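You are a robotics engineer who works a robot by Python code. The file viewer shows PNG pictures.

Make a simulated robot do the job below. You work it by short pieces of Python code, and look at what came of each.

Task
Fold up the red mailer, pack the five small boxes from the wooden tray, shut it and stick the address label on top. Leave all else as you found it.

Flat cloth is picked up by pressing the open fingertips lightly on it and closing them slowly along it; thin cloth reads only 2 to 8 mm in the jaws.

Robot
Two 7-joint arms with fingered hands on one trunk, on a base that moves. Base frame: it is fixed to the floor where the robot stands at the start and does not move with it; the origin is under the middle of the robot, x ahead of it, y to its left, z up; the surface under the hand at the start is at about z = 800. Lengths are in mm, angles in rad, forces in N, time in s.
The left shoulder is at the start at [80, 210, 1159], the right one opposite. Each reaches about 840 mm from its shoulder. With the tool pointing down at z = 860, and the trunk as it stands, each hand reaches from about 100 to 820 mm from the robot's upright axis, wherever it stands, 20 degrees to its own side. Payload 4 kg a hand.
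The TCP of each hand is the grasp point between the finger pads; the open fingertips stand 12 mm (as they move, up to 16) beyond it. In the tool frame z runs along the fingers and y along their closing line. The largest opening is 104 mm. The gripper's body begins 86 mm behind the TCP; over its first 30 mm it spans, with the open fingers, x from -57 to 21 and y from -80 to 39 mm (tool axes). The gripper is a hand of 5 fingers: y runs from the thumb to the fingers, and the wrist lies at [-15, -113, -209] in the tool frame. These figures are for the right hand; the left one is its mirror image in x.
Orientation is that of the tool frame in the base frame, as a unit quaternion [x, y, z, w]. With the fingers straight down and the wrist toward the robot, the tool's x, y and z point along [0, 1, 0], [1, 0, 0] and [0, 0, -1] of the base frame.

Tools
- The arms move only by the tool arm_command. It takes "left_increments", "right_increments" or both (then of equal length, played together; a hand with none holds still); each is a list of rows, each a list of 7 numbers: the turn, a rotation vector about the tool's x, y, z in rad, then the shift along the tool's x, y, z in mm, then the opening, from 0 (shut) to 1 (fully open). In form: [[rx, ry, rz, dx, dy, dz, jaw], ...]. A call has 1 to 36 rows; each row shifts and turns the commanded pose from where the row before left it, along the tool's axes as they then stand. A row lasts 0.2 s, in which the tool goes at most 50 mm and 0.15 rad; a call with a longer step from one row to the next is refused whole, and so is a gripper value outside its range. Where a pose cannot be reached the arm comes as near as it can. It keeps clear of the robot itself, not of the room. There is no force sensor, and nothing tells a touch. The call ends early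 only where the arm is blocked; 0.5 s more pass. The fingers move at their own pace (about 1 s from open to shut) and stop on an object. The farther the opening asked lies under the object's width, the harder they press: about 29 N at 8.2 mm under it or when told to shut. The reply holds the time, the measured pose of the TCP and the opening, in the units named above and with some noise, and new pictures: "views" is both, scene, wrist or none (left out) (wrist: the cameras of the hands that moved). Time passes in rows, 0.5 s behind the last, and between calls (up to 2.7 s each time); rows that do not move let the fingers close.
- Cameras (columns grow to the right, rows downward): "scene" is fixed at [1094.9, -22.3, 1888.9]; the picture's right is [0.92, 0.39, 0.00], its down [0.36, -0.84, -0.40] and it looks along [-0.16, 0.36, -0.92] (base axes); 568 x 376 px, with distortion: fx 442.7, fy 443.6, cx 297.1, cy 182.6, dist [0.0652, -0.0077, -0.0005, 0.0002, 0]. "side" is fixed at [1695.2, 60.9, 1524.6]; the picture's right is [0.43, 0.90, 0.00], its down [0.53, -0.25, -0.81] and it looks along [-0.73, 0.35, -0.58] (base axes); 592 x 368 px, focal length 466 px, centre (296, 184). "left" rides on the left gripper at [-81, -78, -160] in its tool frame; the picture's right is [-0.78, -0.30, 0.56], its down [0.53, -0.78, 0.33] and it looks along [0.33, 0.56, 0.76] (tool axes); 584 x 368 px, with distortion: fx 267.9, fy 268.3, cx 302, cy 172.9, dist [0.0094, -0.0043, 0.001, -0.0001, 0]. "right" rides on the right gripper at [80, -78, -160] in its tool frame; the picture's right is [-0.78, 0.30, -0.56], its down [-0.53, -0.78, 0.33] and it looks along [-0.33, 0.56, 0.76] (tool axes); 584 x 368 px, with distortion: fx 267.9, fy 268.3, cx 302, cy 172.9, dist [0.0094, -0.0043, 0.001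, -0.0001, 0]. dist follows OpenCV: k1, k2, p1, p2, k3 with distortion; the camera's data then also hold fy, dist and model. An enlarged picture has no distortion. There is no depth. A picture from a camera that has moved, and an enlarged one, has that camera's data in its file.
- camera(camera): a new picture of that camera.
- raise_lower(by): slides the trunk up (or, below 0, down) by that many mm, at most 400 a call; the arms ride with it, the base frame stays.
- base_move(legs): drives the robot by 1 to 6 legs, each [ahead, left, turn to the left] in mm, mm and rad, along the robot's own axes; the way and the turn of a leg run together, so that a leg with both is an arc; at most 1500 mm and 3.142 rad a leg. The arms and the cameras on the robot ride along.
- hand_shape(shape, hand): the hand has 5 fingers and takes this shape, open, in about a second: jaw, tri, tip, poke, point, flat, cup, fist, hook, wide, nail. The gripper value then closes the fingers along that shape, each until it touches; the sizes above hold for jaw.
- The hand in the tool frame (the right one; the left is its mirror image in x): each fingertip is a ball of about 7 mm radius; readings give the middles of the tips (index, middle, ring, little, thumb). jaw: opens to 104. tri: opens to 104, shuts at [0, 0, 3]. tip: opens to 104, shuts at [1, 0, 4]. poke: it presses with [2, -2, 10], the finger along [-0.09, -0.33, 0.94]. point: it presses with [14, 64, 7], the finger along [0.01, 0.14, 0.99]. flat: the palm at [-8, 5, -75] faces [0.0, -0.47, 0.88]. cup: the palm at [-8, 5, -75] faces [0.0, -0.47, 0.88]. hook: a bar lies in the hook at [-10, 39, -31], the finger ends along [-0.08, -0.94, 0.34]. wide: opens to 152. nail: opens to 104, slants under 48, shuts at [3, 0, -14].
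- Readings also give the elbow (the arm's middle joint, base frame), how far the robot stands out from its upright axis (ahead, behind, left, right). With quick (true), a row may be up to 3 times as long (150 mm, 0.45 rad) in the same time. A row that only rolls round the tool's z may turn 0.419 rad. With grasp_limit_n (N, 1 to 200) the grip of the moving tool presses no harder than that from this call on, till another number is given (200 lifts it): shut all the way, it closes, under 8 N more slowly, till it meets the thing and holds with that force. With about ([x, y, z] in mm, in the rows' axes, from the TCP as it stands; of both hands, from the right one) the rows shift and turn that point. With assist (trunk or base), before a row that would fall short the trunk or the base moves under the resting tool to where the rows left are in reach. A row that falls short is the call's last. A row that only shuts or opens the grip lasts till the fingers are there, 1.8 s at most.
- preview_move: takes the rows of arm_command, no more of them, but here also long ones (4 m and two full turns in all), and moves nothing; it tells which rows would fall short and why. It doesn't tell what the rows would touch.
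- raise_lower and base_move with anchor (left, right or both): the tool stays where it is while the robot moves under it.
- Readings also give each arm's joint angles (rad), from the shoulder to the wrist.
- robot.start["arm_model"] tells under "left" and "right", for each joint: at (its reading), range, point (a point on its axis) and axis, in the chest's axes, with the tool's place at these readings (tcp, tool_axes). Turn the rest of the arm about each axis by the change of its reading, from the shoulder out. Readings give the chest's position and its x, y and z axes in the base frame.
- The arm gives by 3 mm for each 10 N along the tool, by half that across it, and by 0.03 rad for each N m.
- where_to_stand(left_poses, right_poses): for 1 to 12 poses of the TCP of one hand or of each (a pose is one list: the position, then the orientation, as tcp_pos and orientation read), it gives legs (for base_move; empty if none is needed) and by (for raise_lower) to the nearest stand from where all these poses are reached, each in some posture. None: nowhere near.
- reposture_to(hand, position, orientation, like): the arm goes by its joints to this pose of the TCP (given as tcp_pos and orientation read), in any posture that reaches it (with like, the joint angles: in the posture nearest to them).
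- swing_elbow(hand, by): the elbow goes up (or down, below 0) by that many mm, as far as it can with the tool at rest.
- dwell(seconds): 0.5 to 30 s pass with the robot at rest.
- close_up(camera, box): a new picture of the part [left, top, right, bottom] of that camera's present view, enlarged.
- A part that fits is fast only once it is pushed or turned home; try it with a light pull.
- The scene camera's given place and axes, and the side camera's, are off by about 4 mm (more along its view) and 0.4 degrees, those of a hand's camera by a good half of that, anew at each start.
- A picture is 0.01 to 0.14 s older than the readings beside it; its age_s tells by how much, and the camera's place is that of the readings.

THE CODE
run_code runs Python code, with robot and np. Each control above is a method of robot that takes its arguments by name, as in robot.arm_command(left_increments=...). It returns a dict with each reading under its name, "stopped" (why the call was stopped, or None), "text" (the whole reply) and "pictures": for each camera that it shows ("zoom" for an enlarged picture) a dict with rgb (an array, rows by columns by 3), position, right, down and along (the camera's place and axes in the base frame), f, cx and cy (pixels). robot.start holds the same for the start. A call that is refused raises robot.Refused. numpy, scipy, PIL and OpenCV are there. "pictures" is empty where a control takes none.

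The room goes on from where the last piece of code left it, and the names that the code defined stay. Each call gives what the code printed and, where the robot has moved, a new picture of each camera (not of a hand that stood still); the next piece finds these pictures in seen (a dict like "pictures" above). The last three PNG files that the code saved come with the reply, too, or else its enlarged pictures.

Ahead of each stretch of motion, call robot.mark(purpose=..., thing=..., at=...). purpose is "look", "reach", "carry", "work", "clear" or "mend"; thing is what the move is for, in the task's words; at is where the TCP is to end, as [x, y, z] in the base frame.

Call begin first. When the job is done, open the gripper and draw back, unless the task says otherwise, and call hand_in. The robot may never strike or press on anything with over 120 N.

Request:
begin()

```text
The code runs in /workdir/runs/start0.
clock: 0.0
left_tcp_pos: [349.0, 391.0, 1033.7]
left_orientation: [0.707, 0.707, -0.001, 0.0]
left_width: 103.6
left_shape: jaw
left_fingertips: [[-5.5, 57.9, 2.5], [10.9, 59.0, 4.3], [27.8, 59.9, 0.0], [43.2, 57.2, -19.4], [0.1, -58.5, 2.0]]
left_joint angles: [1.426, 0.977, -0.576, 2.108, 1.175, -2.012, 0.098]
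left_elbow: [104.4, 450.1, 975.1]
right_tcp_pos: [461.6, 89.4, 1042.5]
right_orientation: [0.707, 0.707, -0.002, 0.0]
right_width: 103.5
right_shape: jaw
right_fingertips: [[6.2, 58.5, 2.2], [-11.4, 59.0, 3.2], [-28.6, 59.4, -0.3], [-43.1, 56.7, -19.2], [-0.3, -59.4, 2.7]]
right_joint angles: [-0.899, 1.037, 0.119, 1.557, -0.621, -2.012, 0.375]
right_elbow: [233.8, -14.3, 989.4]
trunk travel left (down, up): [-534.0, 306.0]
robot x, y, heading: [-1.0, -1.7, 0.001]
stands out: [538.0, 270.0, 521.0, 299.0]
chest position: [1.0, 3.1, 1158.9]
chest axes: [[1.0, 0.0, -0.0019], [0.0, 1.0, -0.0018], [0.0019, 0.0018, 1.0]]
at 0 s; pictures: scene, right, left, side
```

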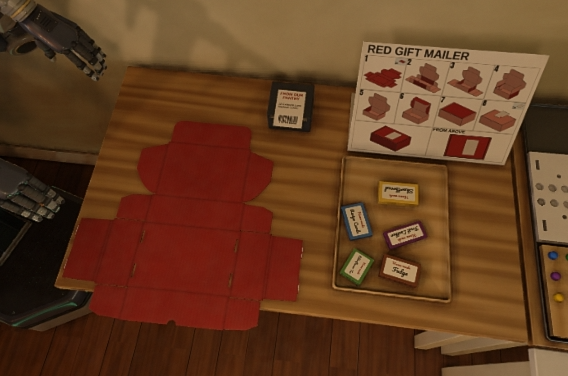

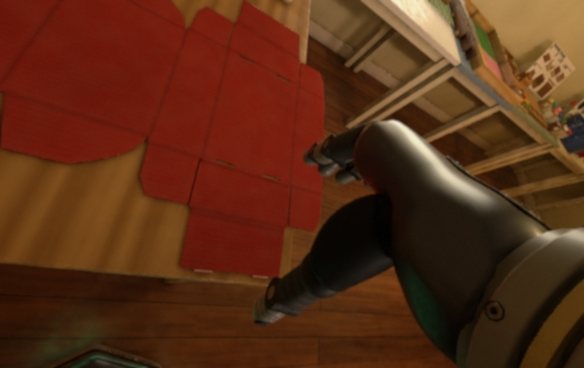

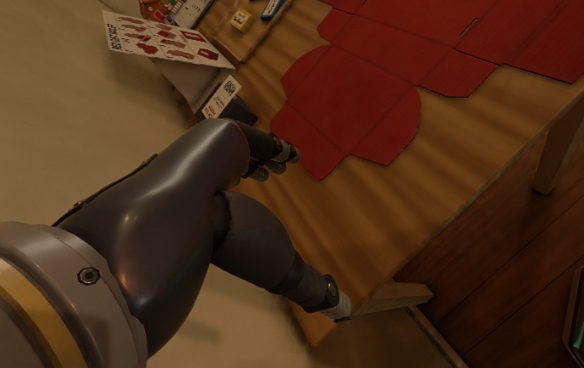

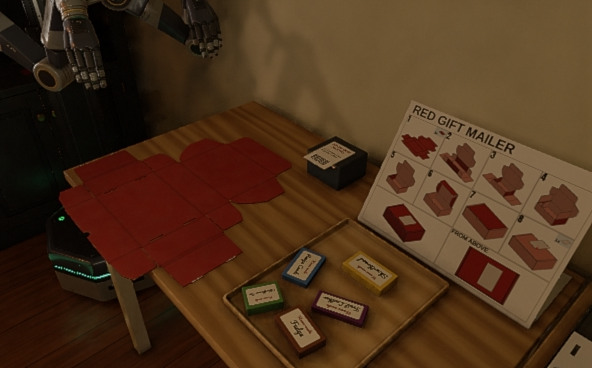

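```python
from PIL import Image
import json
def save(p,name,scale=1):
    im=Image.fromarray(p['rgb'] if isinstance(p,dict) else p)
    if scale!=1: im=im.resize((int(im.width*scale),int(im.height*scale)),Image.LANCZOS)
    im.save(name)
r=robot.close_up(camera='scene',box=[345,35,555,175]); z=r['pictures']['zoom']; print(z['rgb'].shape,{k:v for k,v in z.items() if k!='rgb'}); save(z,'card.png',2)
r=robot.close_up(camera='side',box=[355,95,592,330]); z=r['pictures']['zoom']; print(z['rgb'].shape); save(z,'card2.png',2)
r=robot.close_up(camera='scene',box=[50,110,320,340]); z=r['pictures']['zoom']; print(z['rgb'].shape); save(z,'blank.png',2)
print(robot.start.keys()); print(robot.start['arm_model'])
print(r['text'])
```

```text
(377, 568, 3) {'position': array([1094.9,  -22.3, 1888.9]), 'right': array([0.9188, 0.3947, 0.    ]), 'down': array([ 0.3623, -0.8434, -0.3968]), 'along': array([-0.1566,  0.3646, -0.9179]), 'f': 1201.1, 'cx': -123.3, 'cy': 396.3, 'age_s': 0.033}
(368, 592, 3)
(377, 568, 3)
dict_keys(['stopped', 'text', 'clock', 'left_tcp_pos', 'left_orientation', 'left_width', 'left_shape', 'left_fingertips', 'left_joint angles', 'left_elbow', 'right_tcp_pos', 'right_orientation', 'right_width', 'right_shape', 'right_fingertips', 'right_joint angles', 'right_elbow', 'trunk travel left (down, up)', 'robot x, y, heading', 'stands out', 'chest position', 'chest axes', 'pictures', 'arm_model'])
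{'left': {'at': [1.42524, 0.97791, -0.57683, 2.10801, 1.17373, -2.01271, 0.09861], 'range': [[-1.8675, 1.8675], [-1.15192, 2.16421], [-2.56563, 2.56563], [0.03491, 2.56563], [-2.86234, 2.86234], [-2.00713, 2.00713], [-3.00197, 3.00197]], 'point': [[77.6, 207.7, 70.6], [77.8, 207.9, 0.6], [88.7, 281.8, -49.5], [102.1, 446.7, -180.4], [137.8, 419.9, -93.1], [231.4, 401.2, 87.2], [273.7, 401.4, 31.4]], 'axis': [[-0.0019, -0.0018, 1.0], [0.9894, -0.1451, 0.0016], [-0.1214, -0.8216, 0.557], [0.786, -0.4223, -0.4515], [-0.4587, 0.0913, -0.8839], [-0.0783, -0.995, -0.0621], [-0.604, -0.0022, 0.797]], 'slides': [False, False, False, False, False, False, False], 'tcp': [345.4, 386.8, -121.8], 'tool_axes': [[-0.0001, 1.0, 0.0027], [1.0, 0.0001, 0.0027], [0.0027, 0.0027, -1.0]]}, 'right': {'at': [-0.89867, 1.03707, 0.11816, 1.55753, -0.62116, -2.01236, 0.37525], 'range': [[-1.8675, 1.8675], [-1.15192, 2.16421], [-2.56563, 2.56563], [0.03491, 2.56563], [-2.86234, 2.86234], [-2.00713, 2.00713], [-3.00197, 3.00197]], 'point': [[77.6, -212.3, 69.9], [77.8, -212.1, -0.1], [126.1, -151.4, -45.7], [230.8, -16.2, -169.2], [259.7, 2.0, -77.3], [343.8, 69.2, 96.0], [386.1, 69.4, 40.2]], 'axis': [[0.0019, 0.0018, -1.0], [0.7825, -0.6227, 0.0004], [0.5371, 0.6746, -0.5064], [0.7399, -0.6651, -0.1013], [0.4123, 0.3292, 0.8495], [0.2923, -0.9309, 0.2189], [0.604, 0.0022, -0.797]], 'slides': [False, False, False, False, False, False, False], 'tcp': [457.9, 84.8, -112.9], 'tool_axes': [[-0.0003, 1.0, 0.0026], [1.0, 0.0003, 0.0027], [0.0027, 0.0026, -1.0]]}}
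1.65 times; it has an f, cx and cy of its own
at 0 s; pictures: card.png, card2.png, blank.png
```

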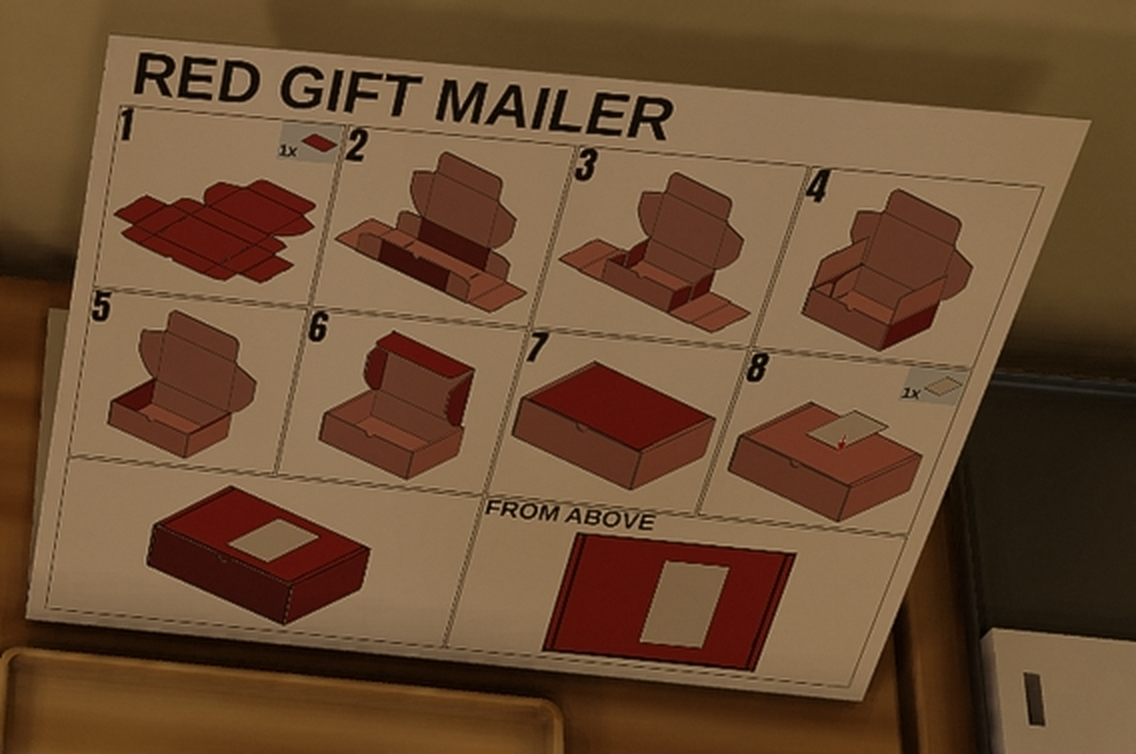

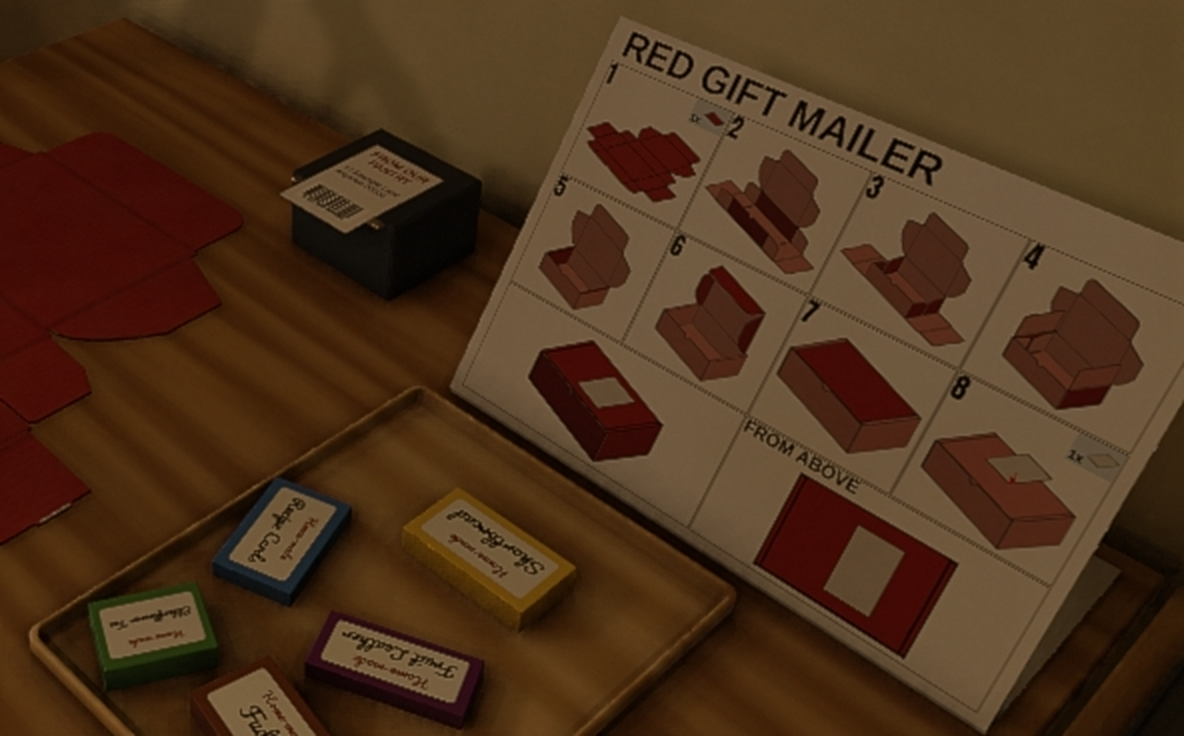

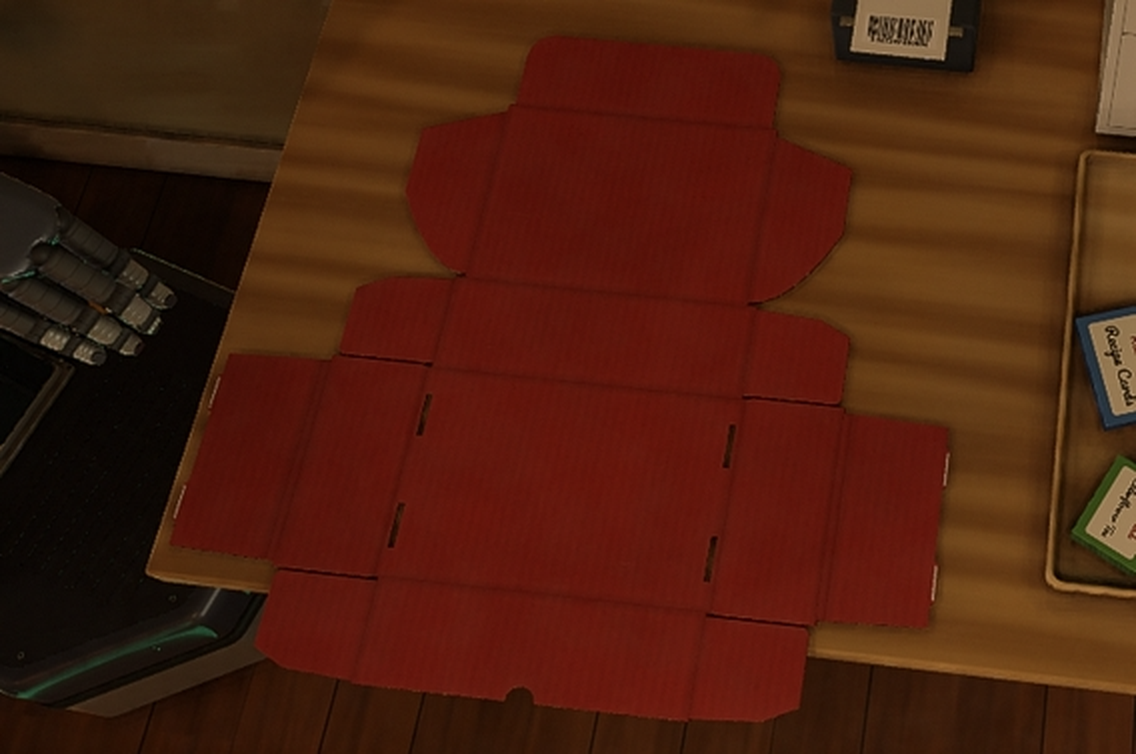

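```python
def bright(a,g=0.7):
    a=a.astype(float)/255
    a=a/ max(1e-3,np.percentile(a,99.7))
    return (np.clip(a,0,1)**g*255).astype(np.uint8)
def zoom(cam,box,name=None,s=2,g=0.75):
    r=robot.close_up(camera=cam,box=box); z=r['pictures']['zoom']
    if name: save(bright(z['rgb'],g),name,s)
    return z
zoom('scene',[358,52,450,112],'a.png')
zoom('scene',[440,58,536,122],'b.png')
zoom('scene',[352,88,440,156],'c.png')
```

```text
at 0 s; pictures: a.png, b.png, c.png
```

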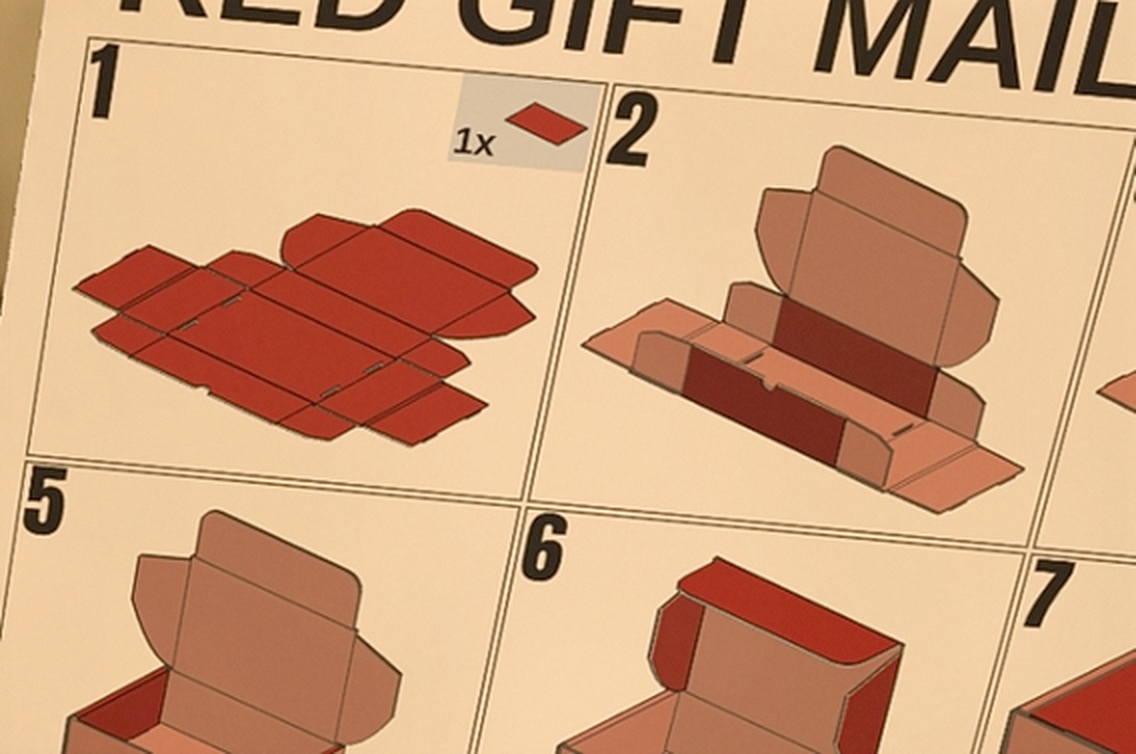

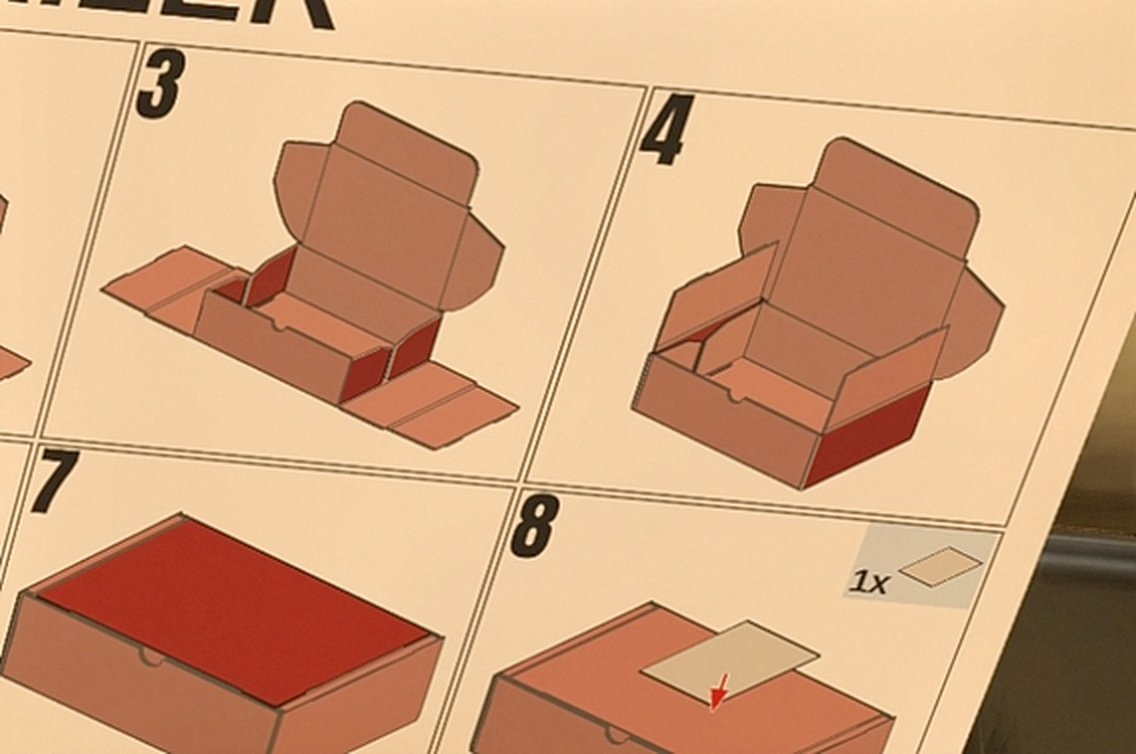

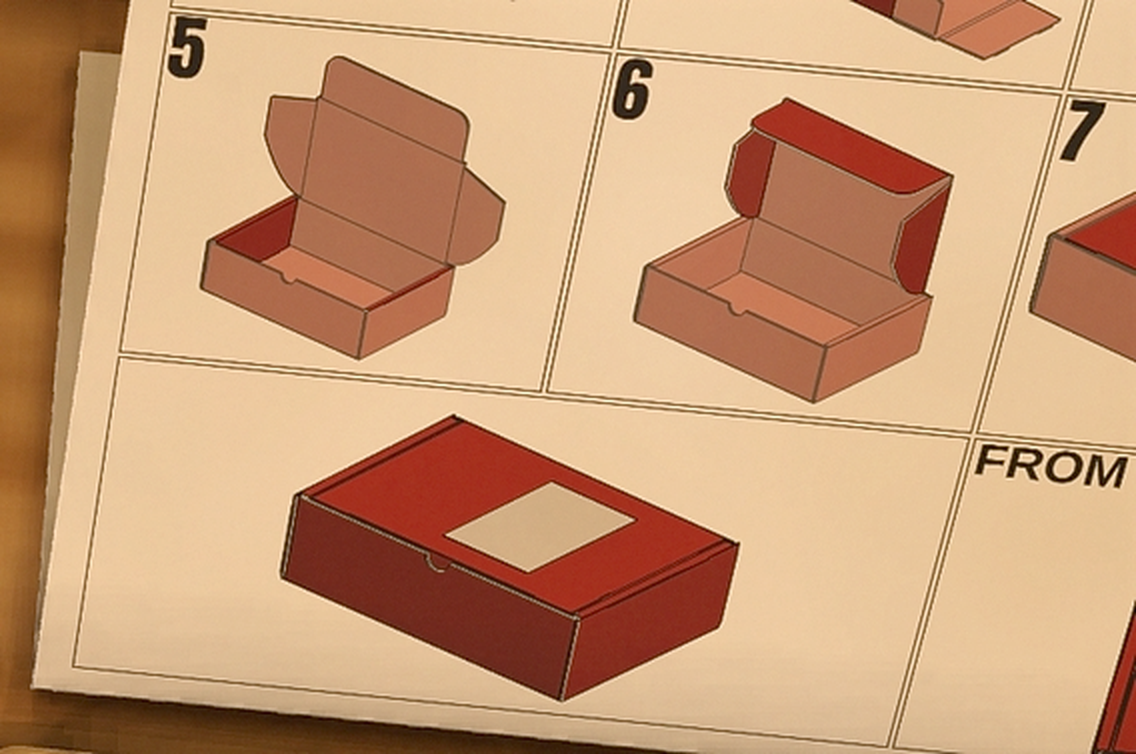

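```python
zoom('scene',[430,98,526,166],'a.png')
zoom('side',[290,125,384,190],'b.png')
zoom('scene',[320,150,470,310],'c.png')
```

```text
at 0 s; pictures: a.png, b.png, c.png
```

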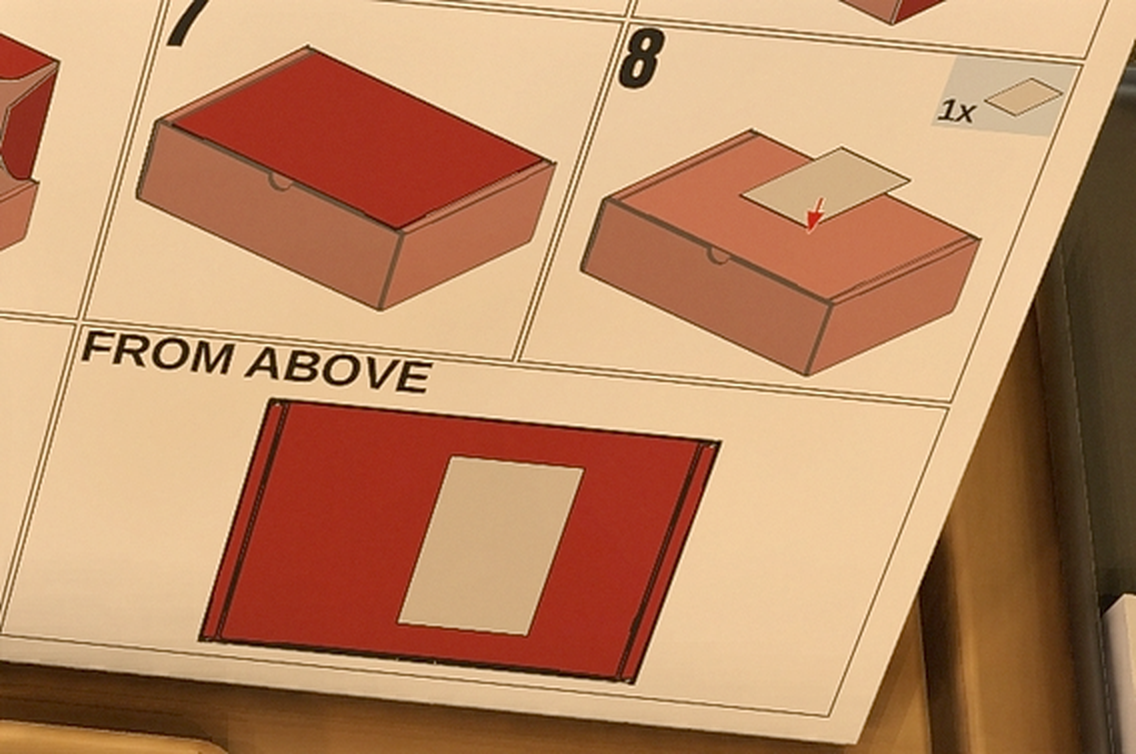

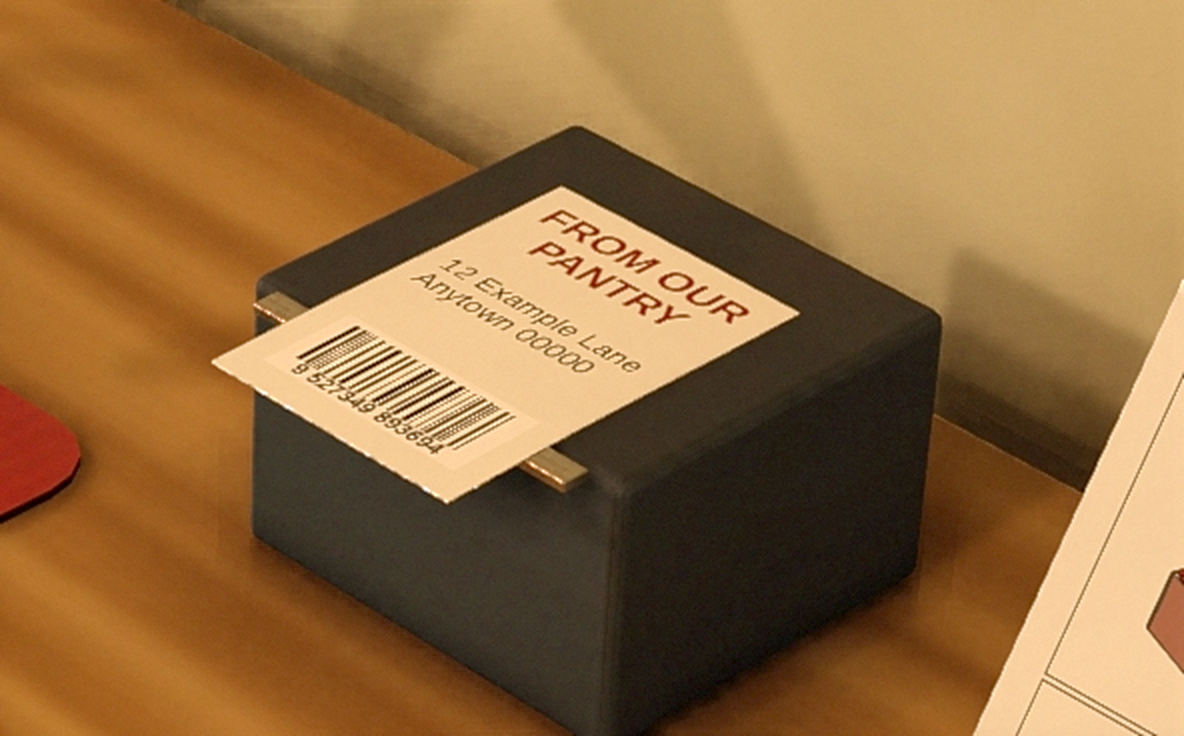

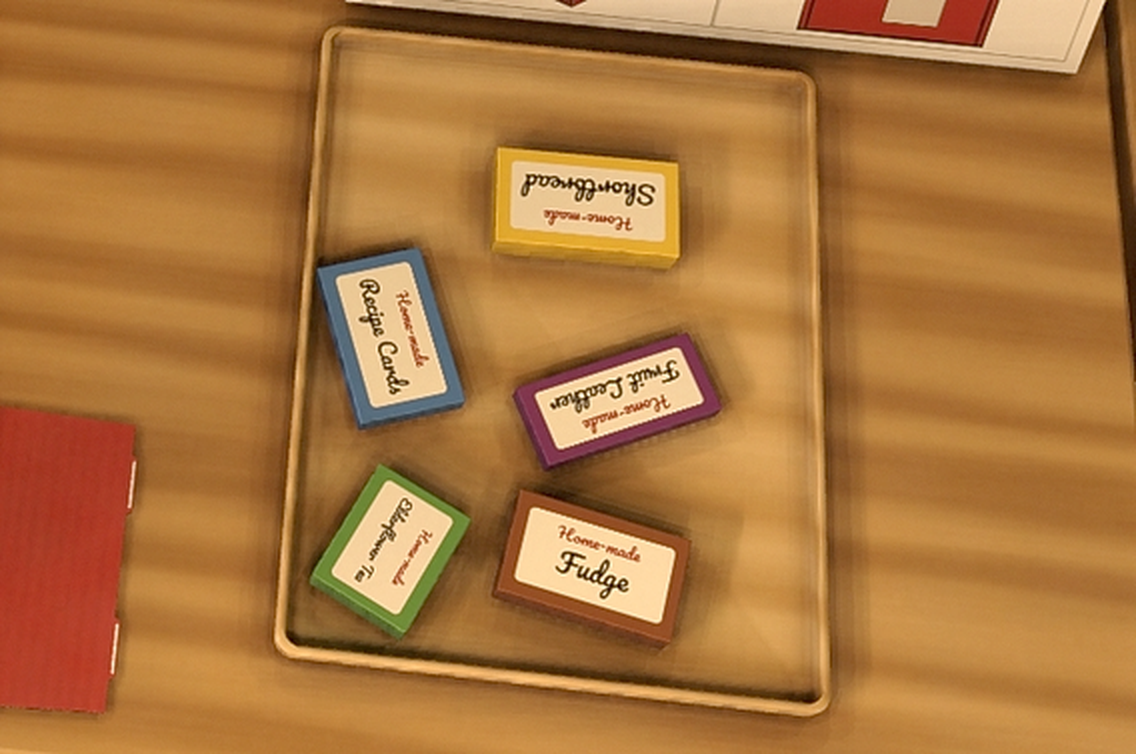

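```python
def ray(p,u,v):
    d=np.array(p['along'])+ (u-p['cx'])/p['f']*np.array(p['right'])+(v-p['cy'])/p.get('fy',p['f'])*np.array(p['down'])
    return np.array(p['position'],float),d/np.linalg.norm(d)
def onz(p,u,v,z):
    o,d=ray(p,u,v); return o+d*(z-o[2])/d[2]
def tri(obs):
    A=np.zeros((3,3));b=np.zeros(3);R=[]
    for p,u,v in obs:
        o,d=ray(p,u,v);M=np.eye(3)-np.outer(d,d);A+=M;b+=M@o;R.append((o,M))
    x=np.linalg.solve(A,b)
    return x,[round(float(np.linalg.norm(M@(x-o))),1) for o,M in R]
def proj(p,X):
    X=np.atleast_2d(np.array(X,float))-np.array(p['position'])
    z=X@np.array(p['along']);return np.c_[p['cx']+p['f']*(X@np.array(p['right']))/z,p['cy']+p.get('fy',p['f'])*(X@np.array(p['down']))/z]
np.set_printoptions(precision=1,suppress=True,linewidth=160)
S1=zoom('scene',[50,110,320,340],'a.png')
D1=zoom('side',[50,125,305,295],'b.png')
print({k:v for k,v in robot.start['pictures']['left'].items() if k!='rgb'})
L1=zoom('right',[0,0,400,300],'c.png')
```

```text
{'position': array([ 272.3,  309.9, 1194. ]), 'right': array([-0.3, -0.8, -0.6]), 'down': array([-0.8,  0.5, -0.3]), 'along': array([ 0.6,  0.3, -0.8]), 'f': 267.9, 'cx': 302.0, 'cy': 172.9, 'fy': 268.3, 'dist': array([ 0., -0.,  0., -0.,  0.]), 'model': 'radial', 'age_s': 0.044}
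at 0 s; pictures: a.png, b.png, c.png
```

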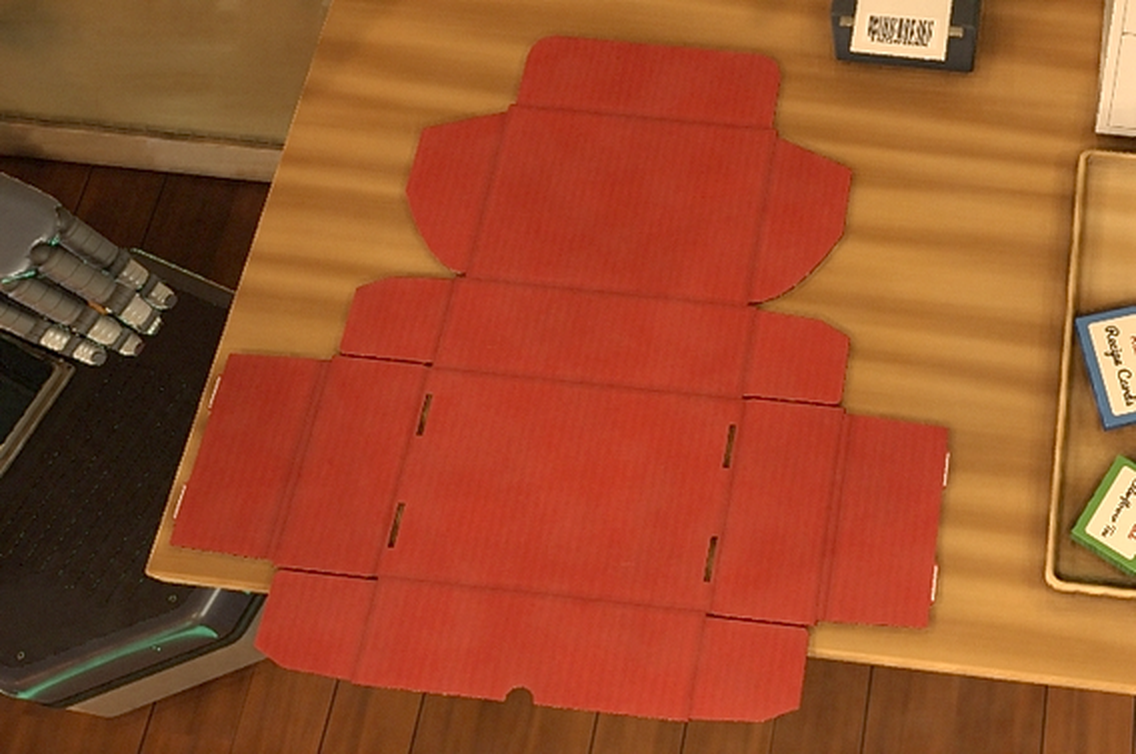

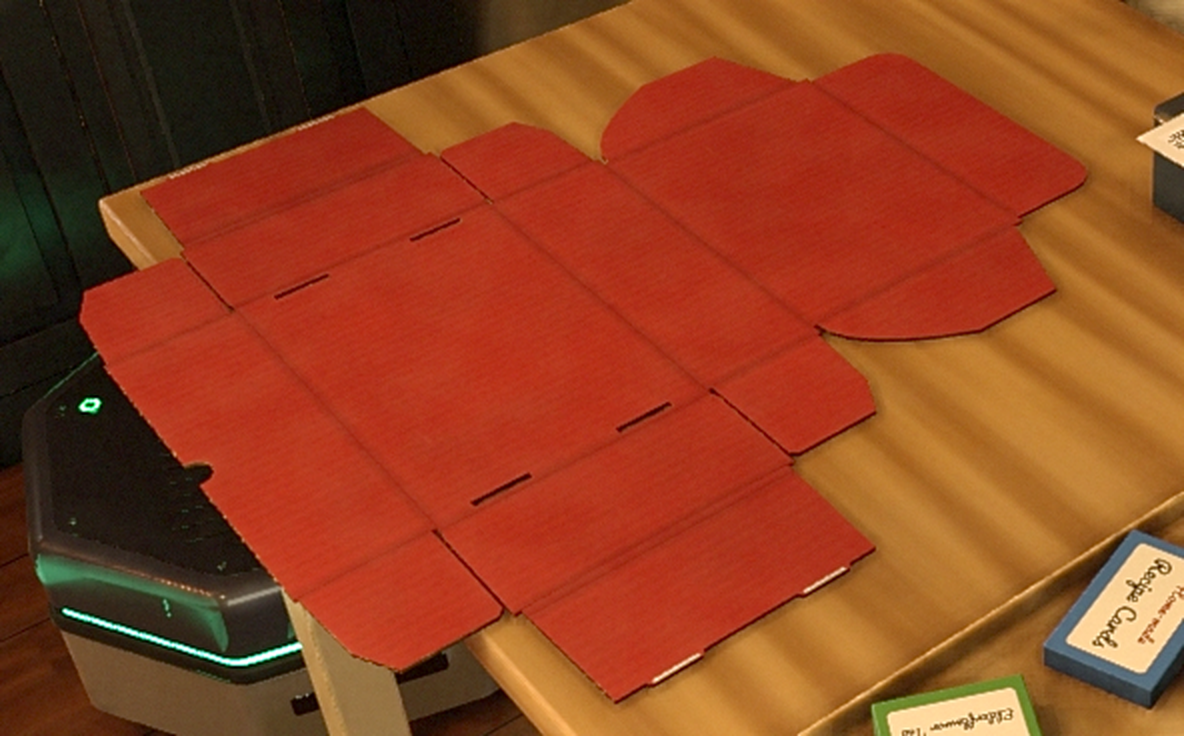

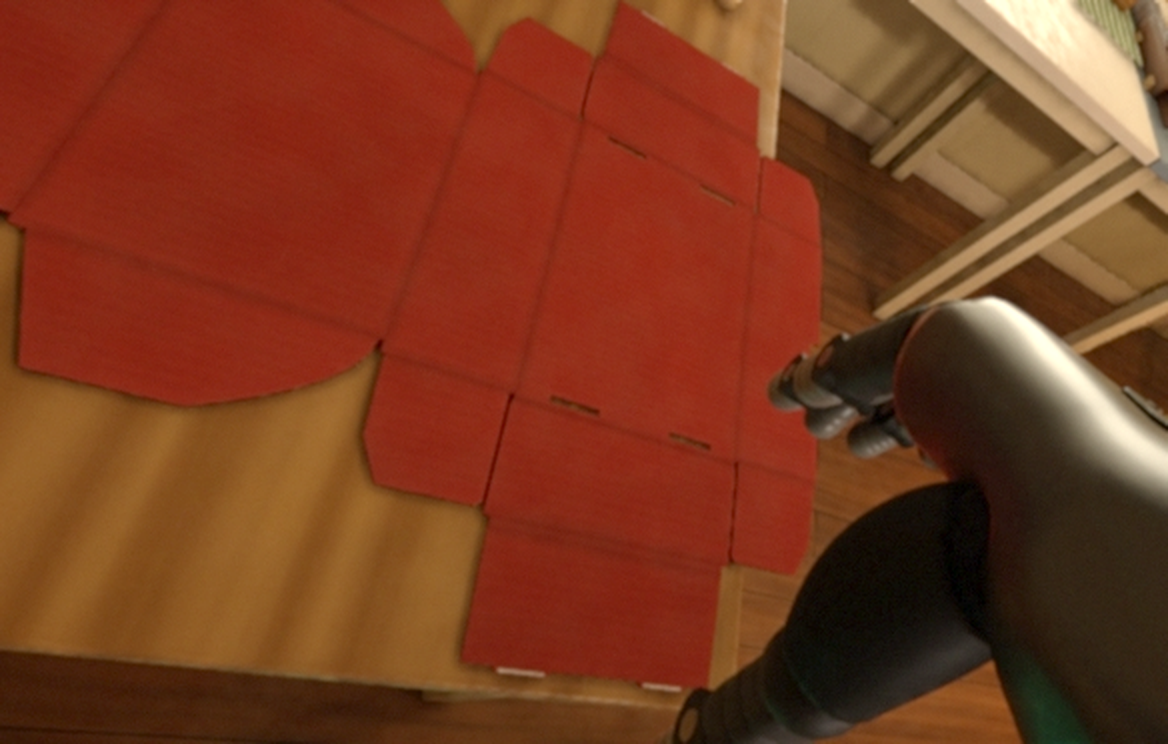

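```python
h=lambda u,v:((u+.5)/2-.5,(v+.5)/2-.5)
pts={
'base_BL':((432,365),(492,202),(512,394)),
'base_FL':((378,578),(233,308),(736,462)),
'base_BR':((744,397),(711,390),(583,117)),
'base_FR':((707,615),(437,532),(759,213)),
'innerL_B':((229,353),(363,107),(462,662)),
'innerL_F':((170,544),(142,192),(710,689)),
'innerR_B':((948,427),(875,548),(620,2)),
'innerR_F':((928,627),(616,700),(758,88)),
'lid_BL':((465,274),(605,161),(381,342)),
'lid_BR':((750,304),(818,326),(478,72)),
'wingL':((422,128),(716,57),(19,366)),
'wingR':((851,170),(1056,290),None),
'slotBL0':((429,395),(459,220),(551,398)),
'slotFR1':((708,581),(473,503),(735,204)),
}
P={}
for k,(a,b,c) in pts.items():
    obs=[(S1,*h(*a)),(D1,*h(*b))]
    x,e=tri(obs)
    s=f'{k:10s} {x} {e}'
    if c:
        x3,e3=tri(obs+[(L1,*h(*c))]); x2,e2=tri([obs[0],(L1,*h(*c))]); s+=f'   {x3} {e3}  {x2} {e2}'
        P[k]=x3
    print(s)
```

```text
base_BL    [604.9 157.4 827.1] [4.5, 4.5]   [587.7 161.6 808.6] [9.7, 7.4, 4.9]  [590.3 161.3 793.3] [2.9, 2.9]
base_FL    [654.    2.1 829.9] [3.9, 3.9]   [636.5   3.7 808.8] [9.8, 8.3, 6.0]  [640.2   0.7 793.6] [2.0, 2.0]
base_BR    [834.3 228.8 823.1] [3.8, 3.8]   [824.3 233.4 808.2] [7.8, 6.1, 4.3]  [828.6 234.  799.1] [3.4, 3.4]
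base_FR    [881.   72.9 820.9] [4.0, 4.0]   [872.4  74.5 806.6] [7.3, 6.3, 3.9]  [877.1  72.9 797.8] [2.1, 2.1]
innerL_B   [457.9 103.9 828.5] [4.2, 4.2]   [438.9 107.2 811.4] [9.4, 6.4, 5.0]  [437.2 105.9 791.9] [2.1, 2.1]
innerL_F   [501.4 -36.  827.9] [4.4, 4.4]   [483.  -35.6 809.7] [9.2, 7.2, 4.8]  [483.1 -40.4 793.5] [0.6, 0.6]
innerR_B   [985.7 268.5 820.2] [3.2, 3.2]   [977.5 273.5 804.3] [7.5, 6.3, 4.2]  [983.  274.4 795.4] [2.4, 2.4]
innerR_F   [1030.   126.8  822.2] [3.3, 3.3]   [1022.4  130.5  805.2] [8.2, 6.6, 5.6]  [1029.   130.5  795.6] [3.4, 3.4]
lid_BL     [590.2 231.9 827.8] [4.1, 4.1]   [572.4 237.  809.3] [9.4, 7.3, 4.5]  [574.4 238.3 794. ] [2.6, 2.6]
lid_BR     [805.3 299.3 823.1] [4.5, 4.5]   [793.9 305.1 807.1] [8.6, 6.9, 4.2]  [798.  306.2 797.2] [3.7, 3.7]
wingL      [490.7 332.3 825.7] [5.6, 5.6]   [473.7 338.  810.3] [9.3, 7.3, 3.9]  [473.1 340.3 795.9] [4.0, 4.0]
wingR      [829.  437.1 820.4] [4.2, 4.2]
slotBL0    [615.  135.7 826.5] [4.2, 4.2]   [599.1 139.7 809. ] [9.3, 6.9, 5.2]  [601.8 139.3 794.9] [3.4, 3.4]
slotFR1    [871.6  93.8 824.8] [3.5, 3.5]   [861.1  96.5 807.5] [8.2, 7.0, 5.0]  [866.5  95.7 796.9] [2.5, 2.5]
at 0 s; pictures: none, as the robot has not moved
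```

```python
LL=zoom('left',[220,0,584,230],'a.png')
SF=zoom('scene',[0,20,140,230],'b.png')
DF=zoom('side',[40,0,240,124],'c.png')
from scipy.spatial.transform import Rotation as Rot
st=robot.start
for s in ['left','right']:
    R=Rot.from_quat(st[s+'_orientation']).as_matrix(); T=np.array(st[s+'_tcp_pos'])+np.array(st[s+'_fingertips'])@R.T
    print(s,T); print(proj(SF,T)*2+.5); print(proj(DF,T)*2+.5)
```

```text
left [[ 406.9  385.5 1031.1]
 [ 408.   401.9 1029.3]
 [ 408.9  418.8 1033.6]
 [ 406.2  434.2 1053. ]
 [ 290.5  391.1 1031.8]]
[[329.2 191.4]
 [345.9 174.7]
 [358.8 151.5]
 [356.5 113.1]
 [183.7 127.1]]
[[ 981.9  354.7]
 [1015.5  353.8]
 [1048.3  340.5]
 [1073.1  295.4]
 [ 927.8  277.6]]
right [[ 520.1   95.6 1040.1]
 [ 520.6   78.  1039.2]
 [ 521.    60.8 1042.7]
 [ 518.4   46.4 1061.7]
 [ 402.2   89.1 1040. ]]
[[205.6 633.8]
 [188.8 661.6]
 [167.9 686.2]
 [130.3 695.7]
 [ 27.7 568.3]]
[[386.1 532.3]
 [342.6 542.5]
 [296.9 542.4]
 [247.  503.4]
 [337.1 436.1]]
at 0 s; pictures: a.png, b.png, c.png
```

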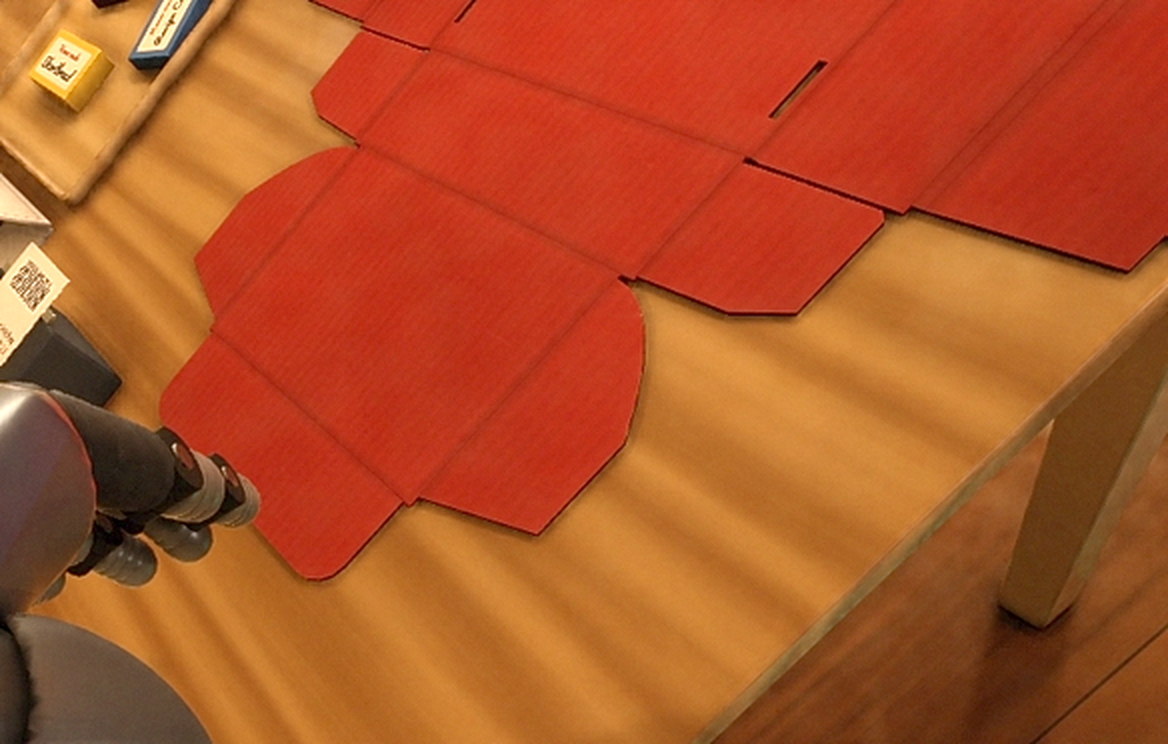

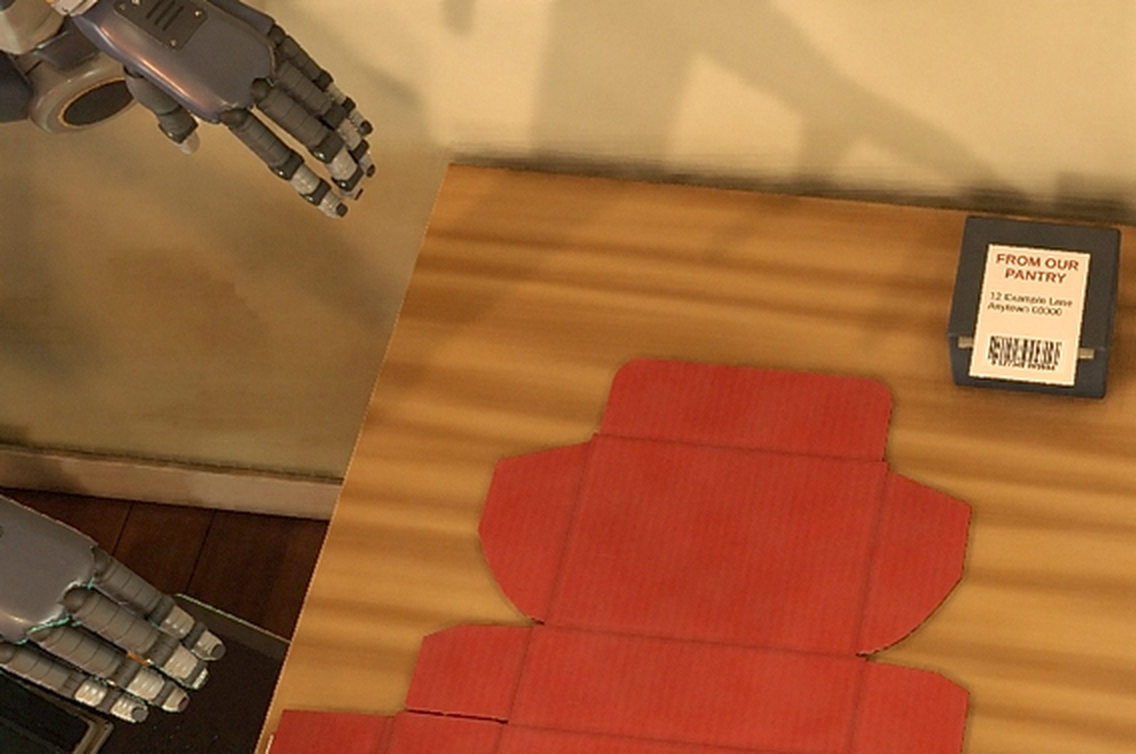

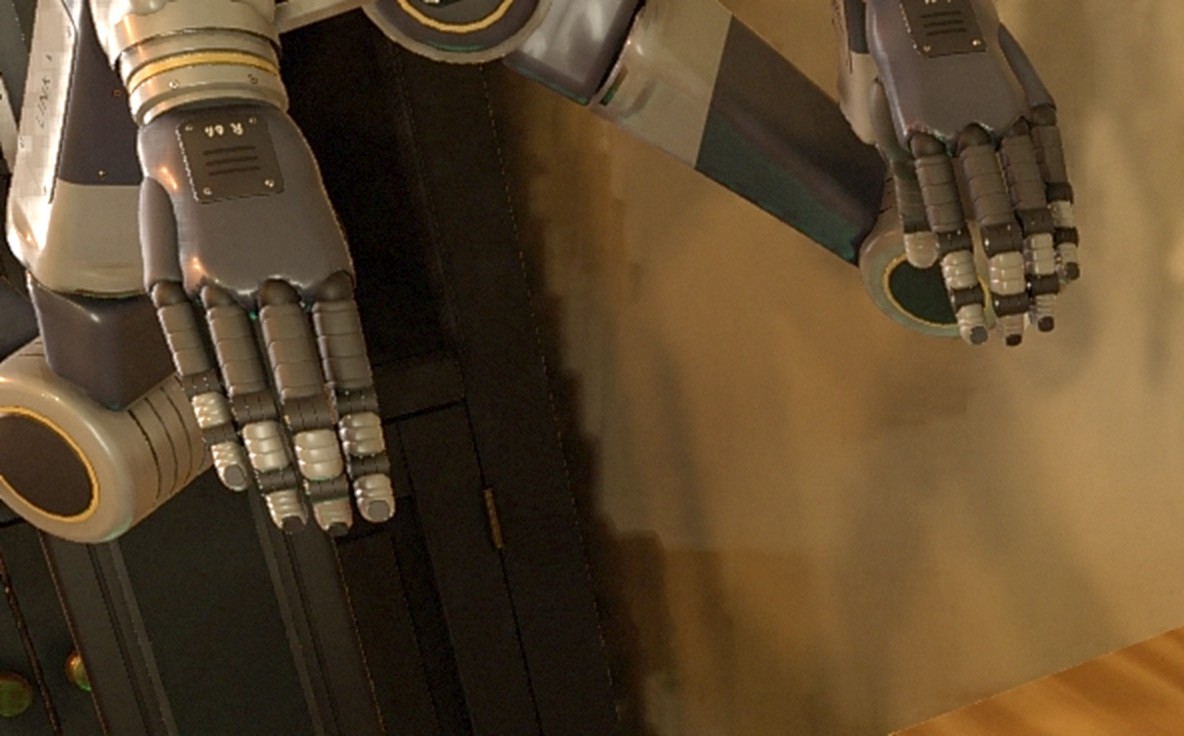

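```python
from scipy.optimize import least_squares
lp={'base_BL':(745,158),'base_BR':(429,49),'innerL_B':(1127,269),'lid_BL':(622,276),'lid_BR':(358,145),'wingL':(538,532),'wingR':(195,257),'slotBL0':(771,119)}
OBS=[] # (camname, pic, key, u, v, sigma px)
for k,(a,b,c) in pts.items():
    OBS+=[('scene',S1,k,*h(*a),.8),('side',D1,k,*h(*b),.8)]
    if c: OBS.append(('right',L1,k,*h(*c),1.))
    if k in lp: OBS.append(('left',LL,k,*h(*lp[k]),1.))
FT={}
for s in ['left','right']:
    R=Rot.from_quat(st[s+'_orientation']).as_matrix(); T=np.array(st[s+'_tcp_pos'])+np.array(st[s+'_fingertips'])@R.T
    for i in range(5): FT[s+str(i)]=T[i]
for k,uv in {'left0':(334,205),'right0':(210,648),'right2':(172,700),'right3':(134,709),'left4':(188,142)}.items(): OBS.append(('scene',SF,k,*h(*uv),2))
for k,uv in {'right0':(375,504),'right1':(333,515),'right2':(287,514),'right3':(234,474),'left0':(973,326),'left1':(1011,326),'left2':(1042,314),'left3':(1066,267),'left4':(921,249)}.items(): OBS.append(('side',DF,k,*h(*uv),2.5))
cams=['scene','side','left','right']; keys=list(pts)
def corr(p,c):
    # c: rotation (camera axes: right,down,along), shift (camera axes)
    A=np.array([p['right'],p['down'],p['along']]).T
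    B=A@Rot.from_rotvec(c[:3]).as_matrix()
    q=dict(p); q['right'],q['down'],q['along']=B.T; q['position']=np.array(p['position'])+A@c[3:]
    return q
def res(x):
    C={n:x[6*i:6*i+6] for i,n in enumerate(cams)}; z0=x[24]; XY=x[25:].reshape(-1,2)
    out=[]
    for n,p,k,u,v,sg in OBS:
        X=FT[k] if k in FT else np.r_[XY[keys.index(k)],z0]
        out+=list((proj(corr(p,C[n]),X)[0]-[u,v])/sg)
    for n in cams:
        f=1 if n in('scene','side') else .55
        out+=list(C[n][:3]/(0.006*f))+list(C[n][3:]/(np.array([3.5,3.5,6])*f))
    return np.array(out)
x0=np.r_[np.zeros(24),800,np.array([onz(S1,*h(*pts[k][0]),800)[:2] for k in keys]).ravel()]
sol=least_squares(res,x0,x_scale='jac'); x=sol.x
CAL={n:x[6*i:6*i+6] for i,n in enumerate(cams)}
for n in cams: print(n,np.degrees(CAL[n][:3]).round(2).tolist(),CAL[n][3:])
cov=np.linalg.inv(sol.jac.T@sol.jac)
print('z0',x[24],np.sqrt(cov[24,24]),'cost',sol.cost,len(sol.fun))
for k,xy in zip(keys,x[25:].reshape(-1,2)): print(k,xy)
Z0=x[24]
```

```text
scene [0.29, 0.02, 0.16] [-1.6 -1.7 -0.3]
side [-0.39, 0.06, -0.17] [1.  1.5 3.2]
left [-0.18, 0.03, 0.06] [-0.6  2.3 -1.3]
right [0.07, 0.05, 0.14] [ 0.1 -0.4  0.1]
z0 803.1171862788315 1.2806599899896414 cost 17.47459200516771 150
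base_BL [588.1 164.2]
base_FL [636.2   5.6]
base_BR [825.  236.2]
base_FR [873.5  77.3]
innerL_B [437.3 109.9]
innerL_F [481.9 -33.5]
innerR_B [979.7 275.5]
innerR_F [1023.7  132.2]
lid_BL [572.5 239.9]
lid_BR [795.3 308. ]
wingL [473.  342.1]
wingR [820.9 447.3]
slotBL0 [599.2 142.9]
slotFR1 [861.6  98.8]
at 0 s; pictures: none, as the robot has not moved
```

```python
import cv2
from PIL import ImageDraw
XY={k:xy for k,xy in zip(keys,x[25:].reshape(-1,2))}
O=np.r_[(XY['base_BL']+XY['base_FL']+XY['base_BR']+XY['base_FR'])/4,0]
dv=(XY['innerR_B']+XY['innerR_F']-XY['innerL_B']-XY['innerL_F']); TH=np.arctan2(dv[1],dv[0]); print(O,np.degrees(TH))
RW=Rot.from_euler('z',TH).as_matrix()
def W(p): return O+np.array(p,float)@RW.T+np.array([0,0,800.])   # work frame -> base
def Wi(p): return (np.array(p,float)-O-np.array([0,0,800.]))@RW
def cz(cam,box):
    z=robot.close_up(camera=cam,box=[float(b) for b in box])['pictures']['zoom']; return corr(z,CAL[cam])
def ortho(pics,ur,vr,z,s=2,grid=20,g=0.75):
    U,V=np.meshgrid(np.arange(ur[0],ur[1],1/s),np.arange(vr[1],vr[0],-1/s))
    X=W(np.c_[U.ravel(),V.ravel(),np.full(U.size,z)])
    out=np.zeros(U.shape+(3,),np.uint8)
    for p in pics:
        uv=proj(p,X).astype(np.float32); mx=uv[:,0].reshape(U.shape); my=uv[:,1].reshape(U.shape)
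        im=cv2.remap(p['rgb'],mx,my,cv2.INTER_CUBIC); H_,W_=p['rgb'].shape[:2]
        m=(mx>1)&(mx<W_-2)&(my>1)&(my<H_-2); out[m]=im[m]
    im=Image.fromarray(bright(out,g)); d=ImageDraw.Draw(im)
    if grid:
        for u in range(int(np.ceil(ur[0]/grid))*grid,int(ur[1]),grid):
            for v in range(int(np.ceil(vr[0]/grid))*grid,int(vr[1]),grid):
                a,b=(u-ur[0])*s,(vr[1]-v)*s; d.line([a-2,b,a+2,b],fill=(0,255,255)); d.line([a,b-2,a,b+2],fill=(0,255,255))
            d.text(((u-ur[0])*s-8,0),str(u),fill=(255,255,255))
        for v in range(int(np.ceil(vr[0]/grid))*grid,int(vr[1]),grid): d.text((0,(vr[1]-v)*s-5),str(v),fill=(255,255,255))
    return im
tiles=[cz('scene',[a,b,a+150,b+100]) for a in (40,170) for b in (60,150,240)]
ortho(tiles,(-320,20),(-180,100),3,s=4).save('a.png')
ortho(tiles,(-20,320),(-180,100),3,s=4).save('b.png')
ortho(tiles,(-220,220),(60,420),3,s=3).save('c.png')
```

```text
[730.7 120.8   0. ] 16.99695592139467
at 0 s; pictures: a.png, b.png, c.png
```

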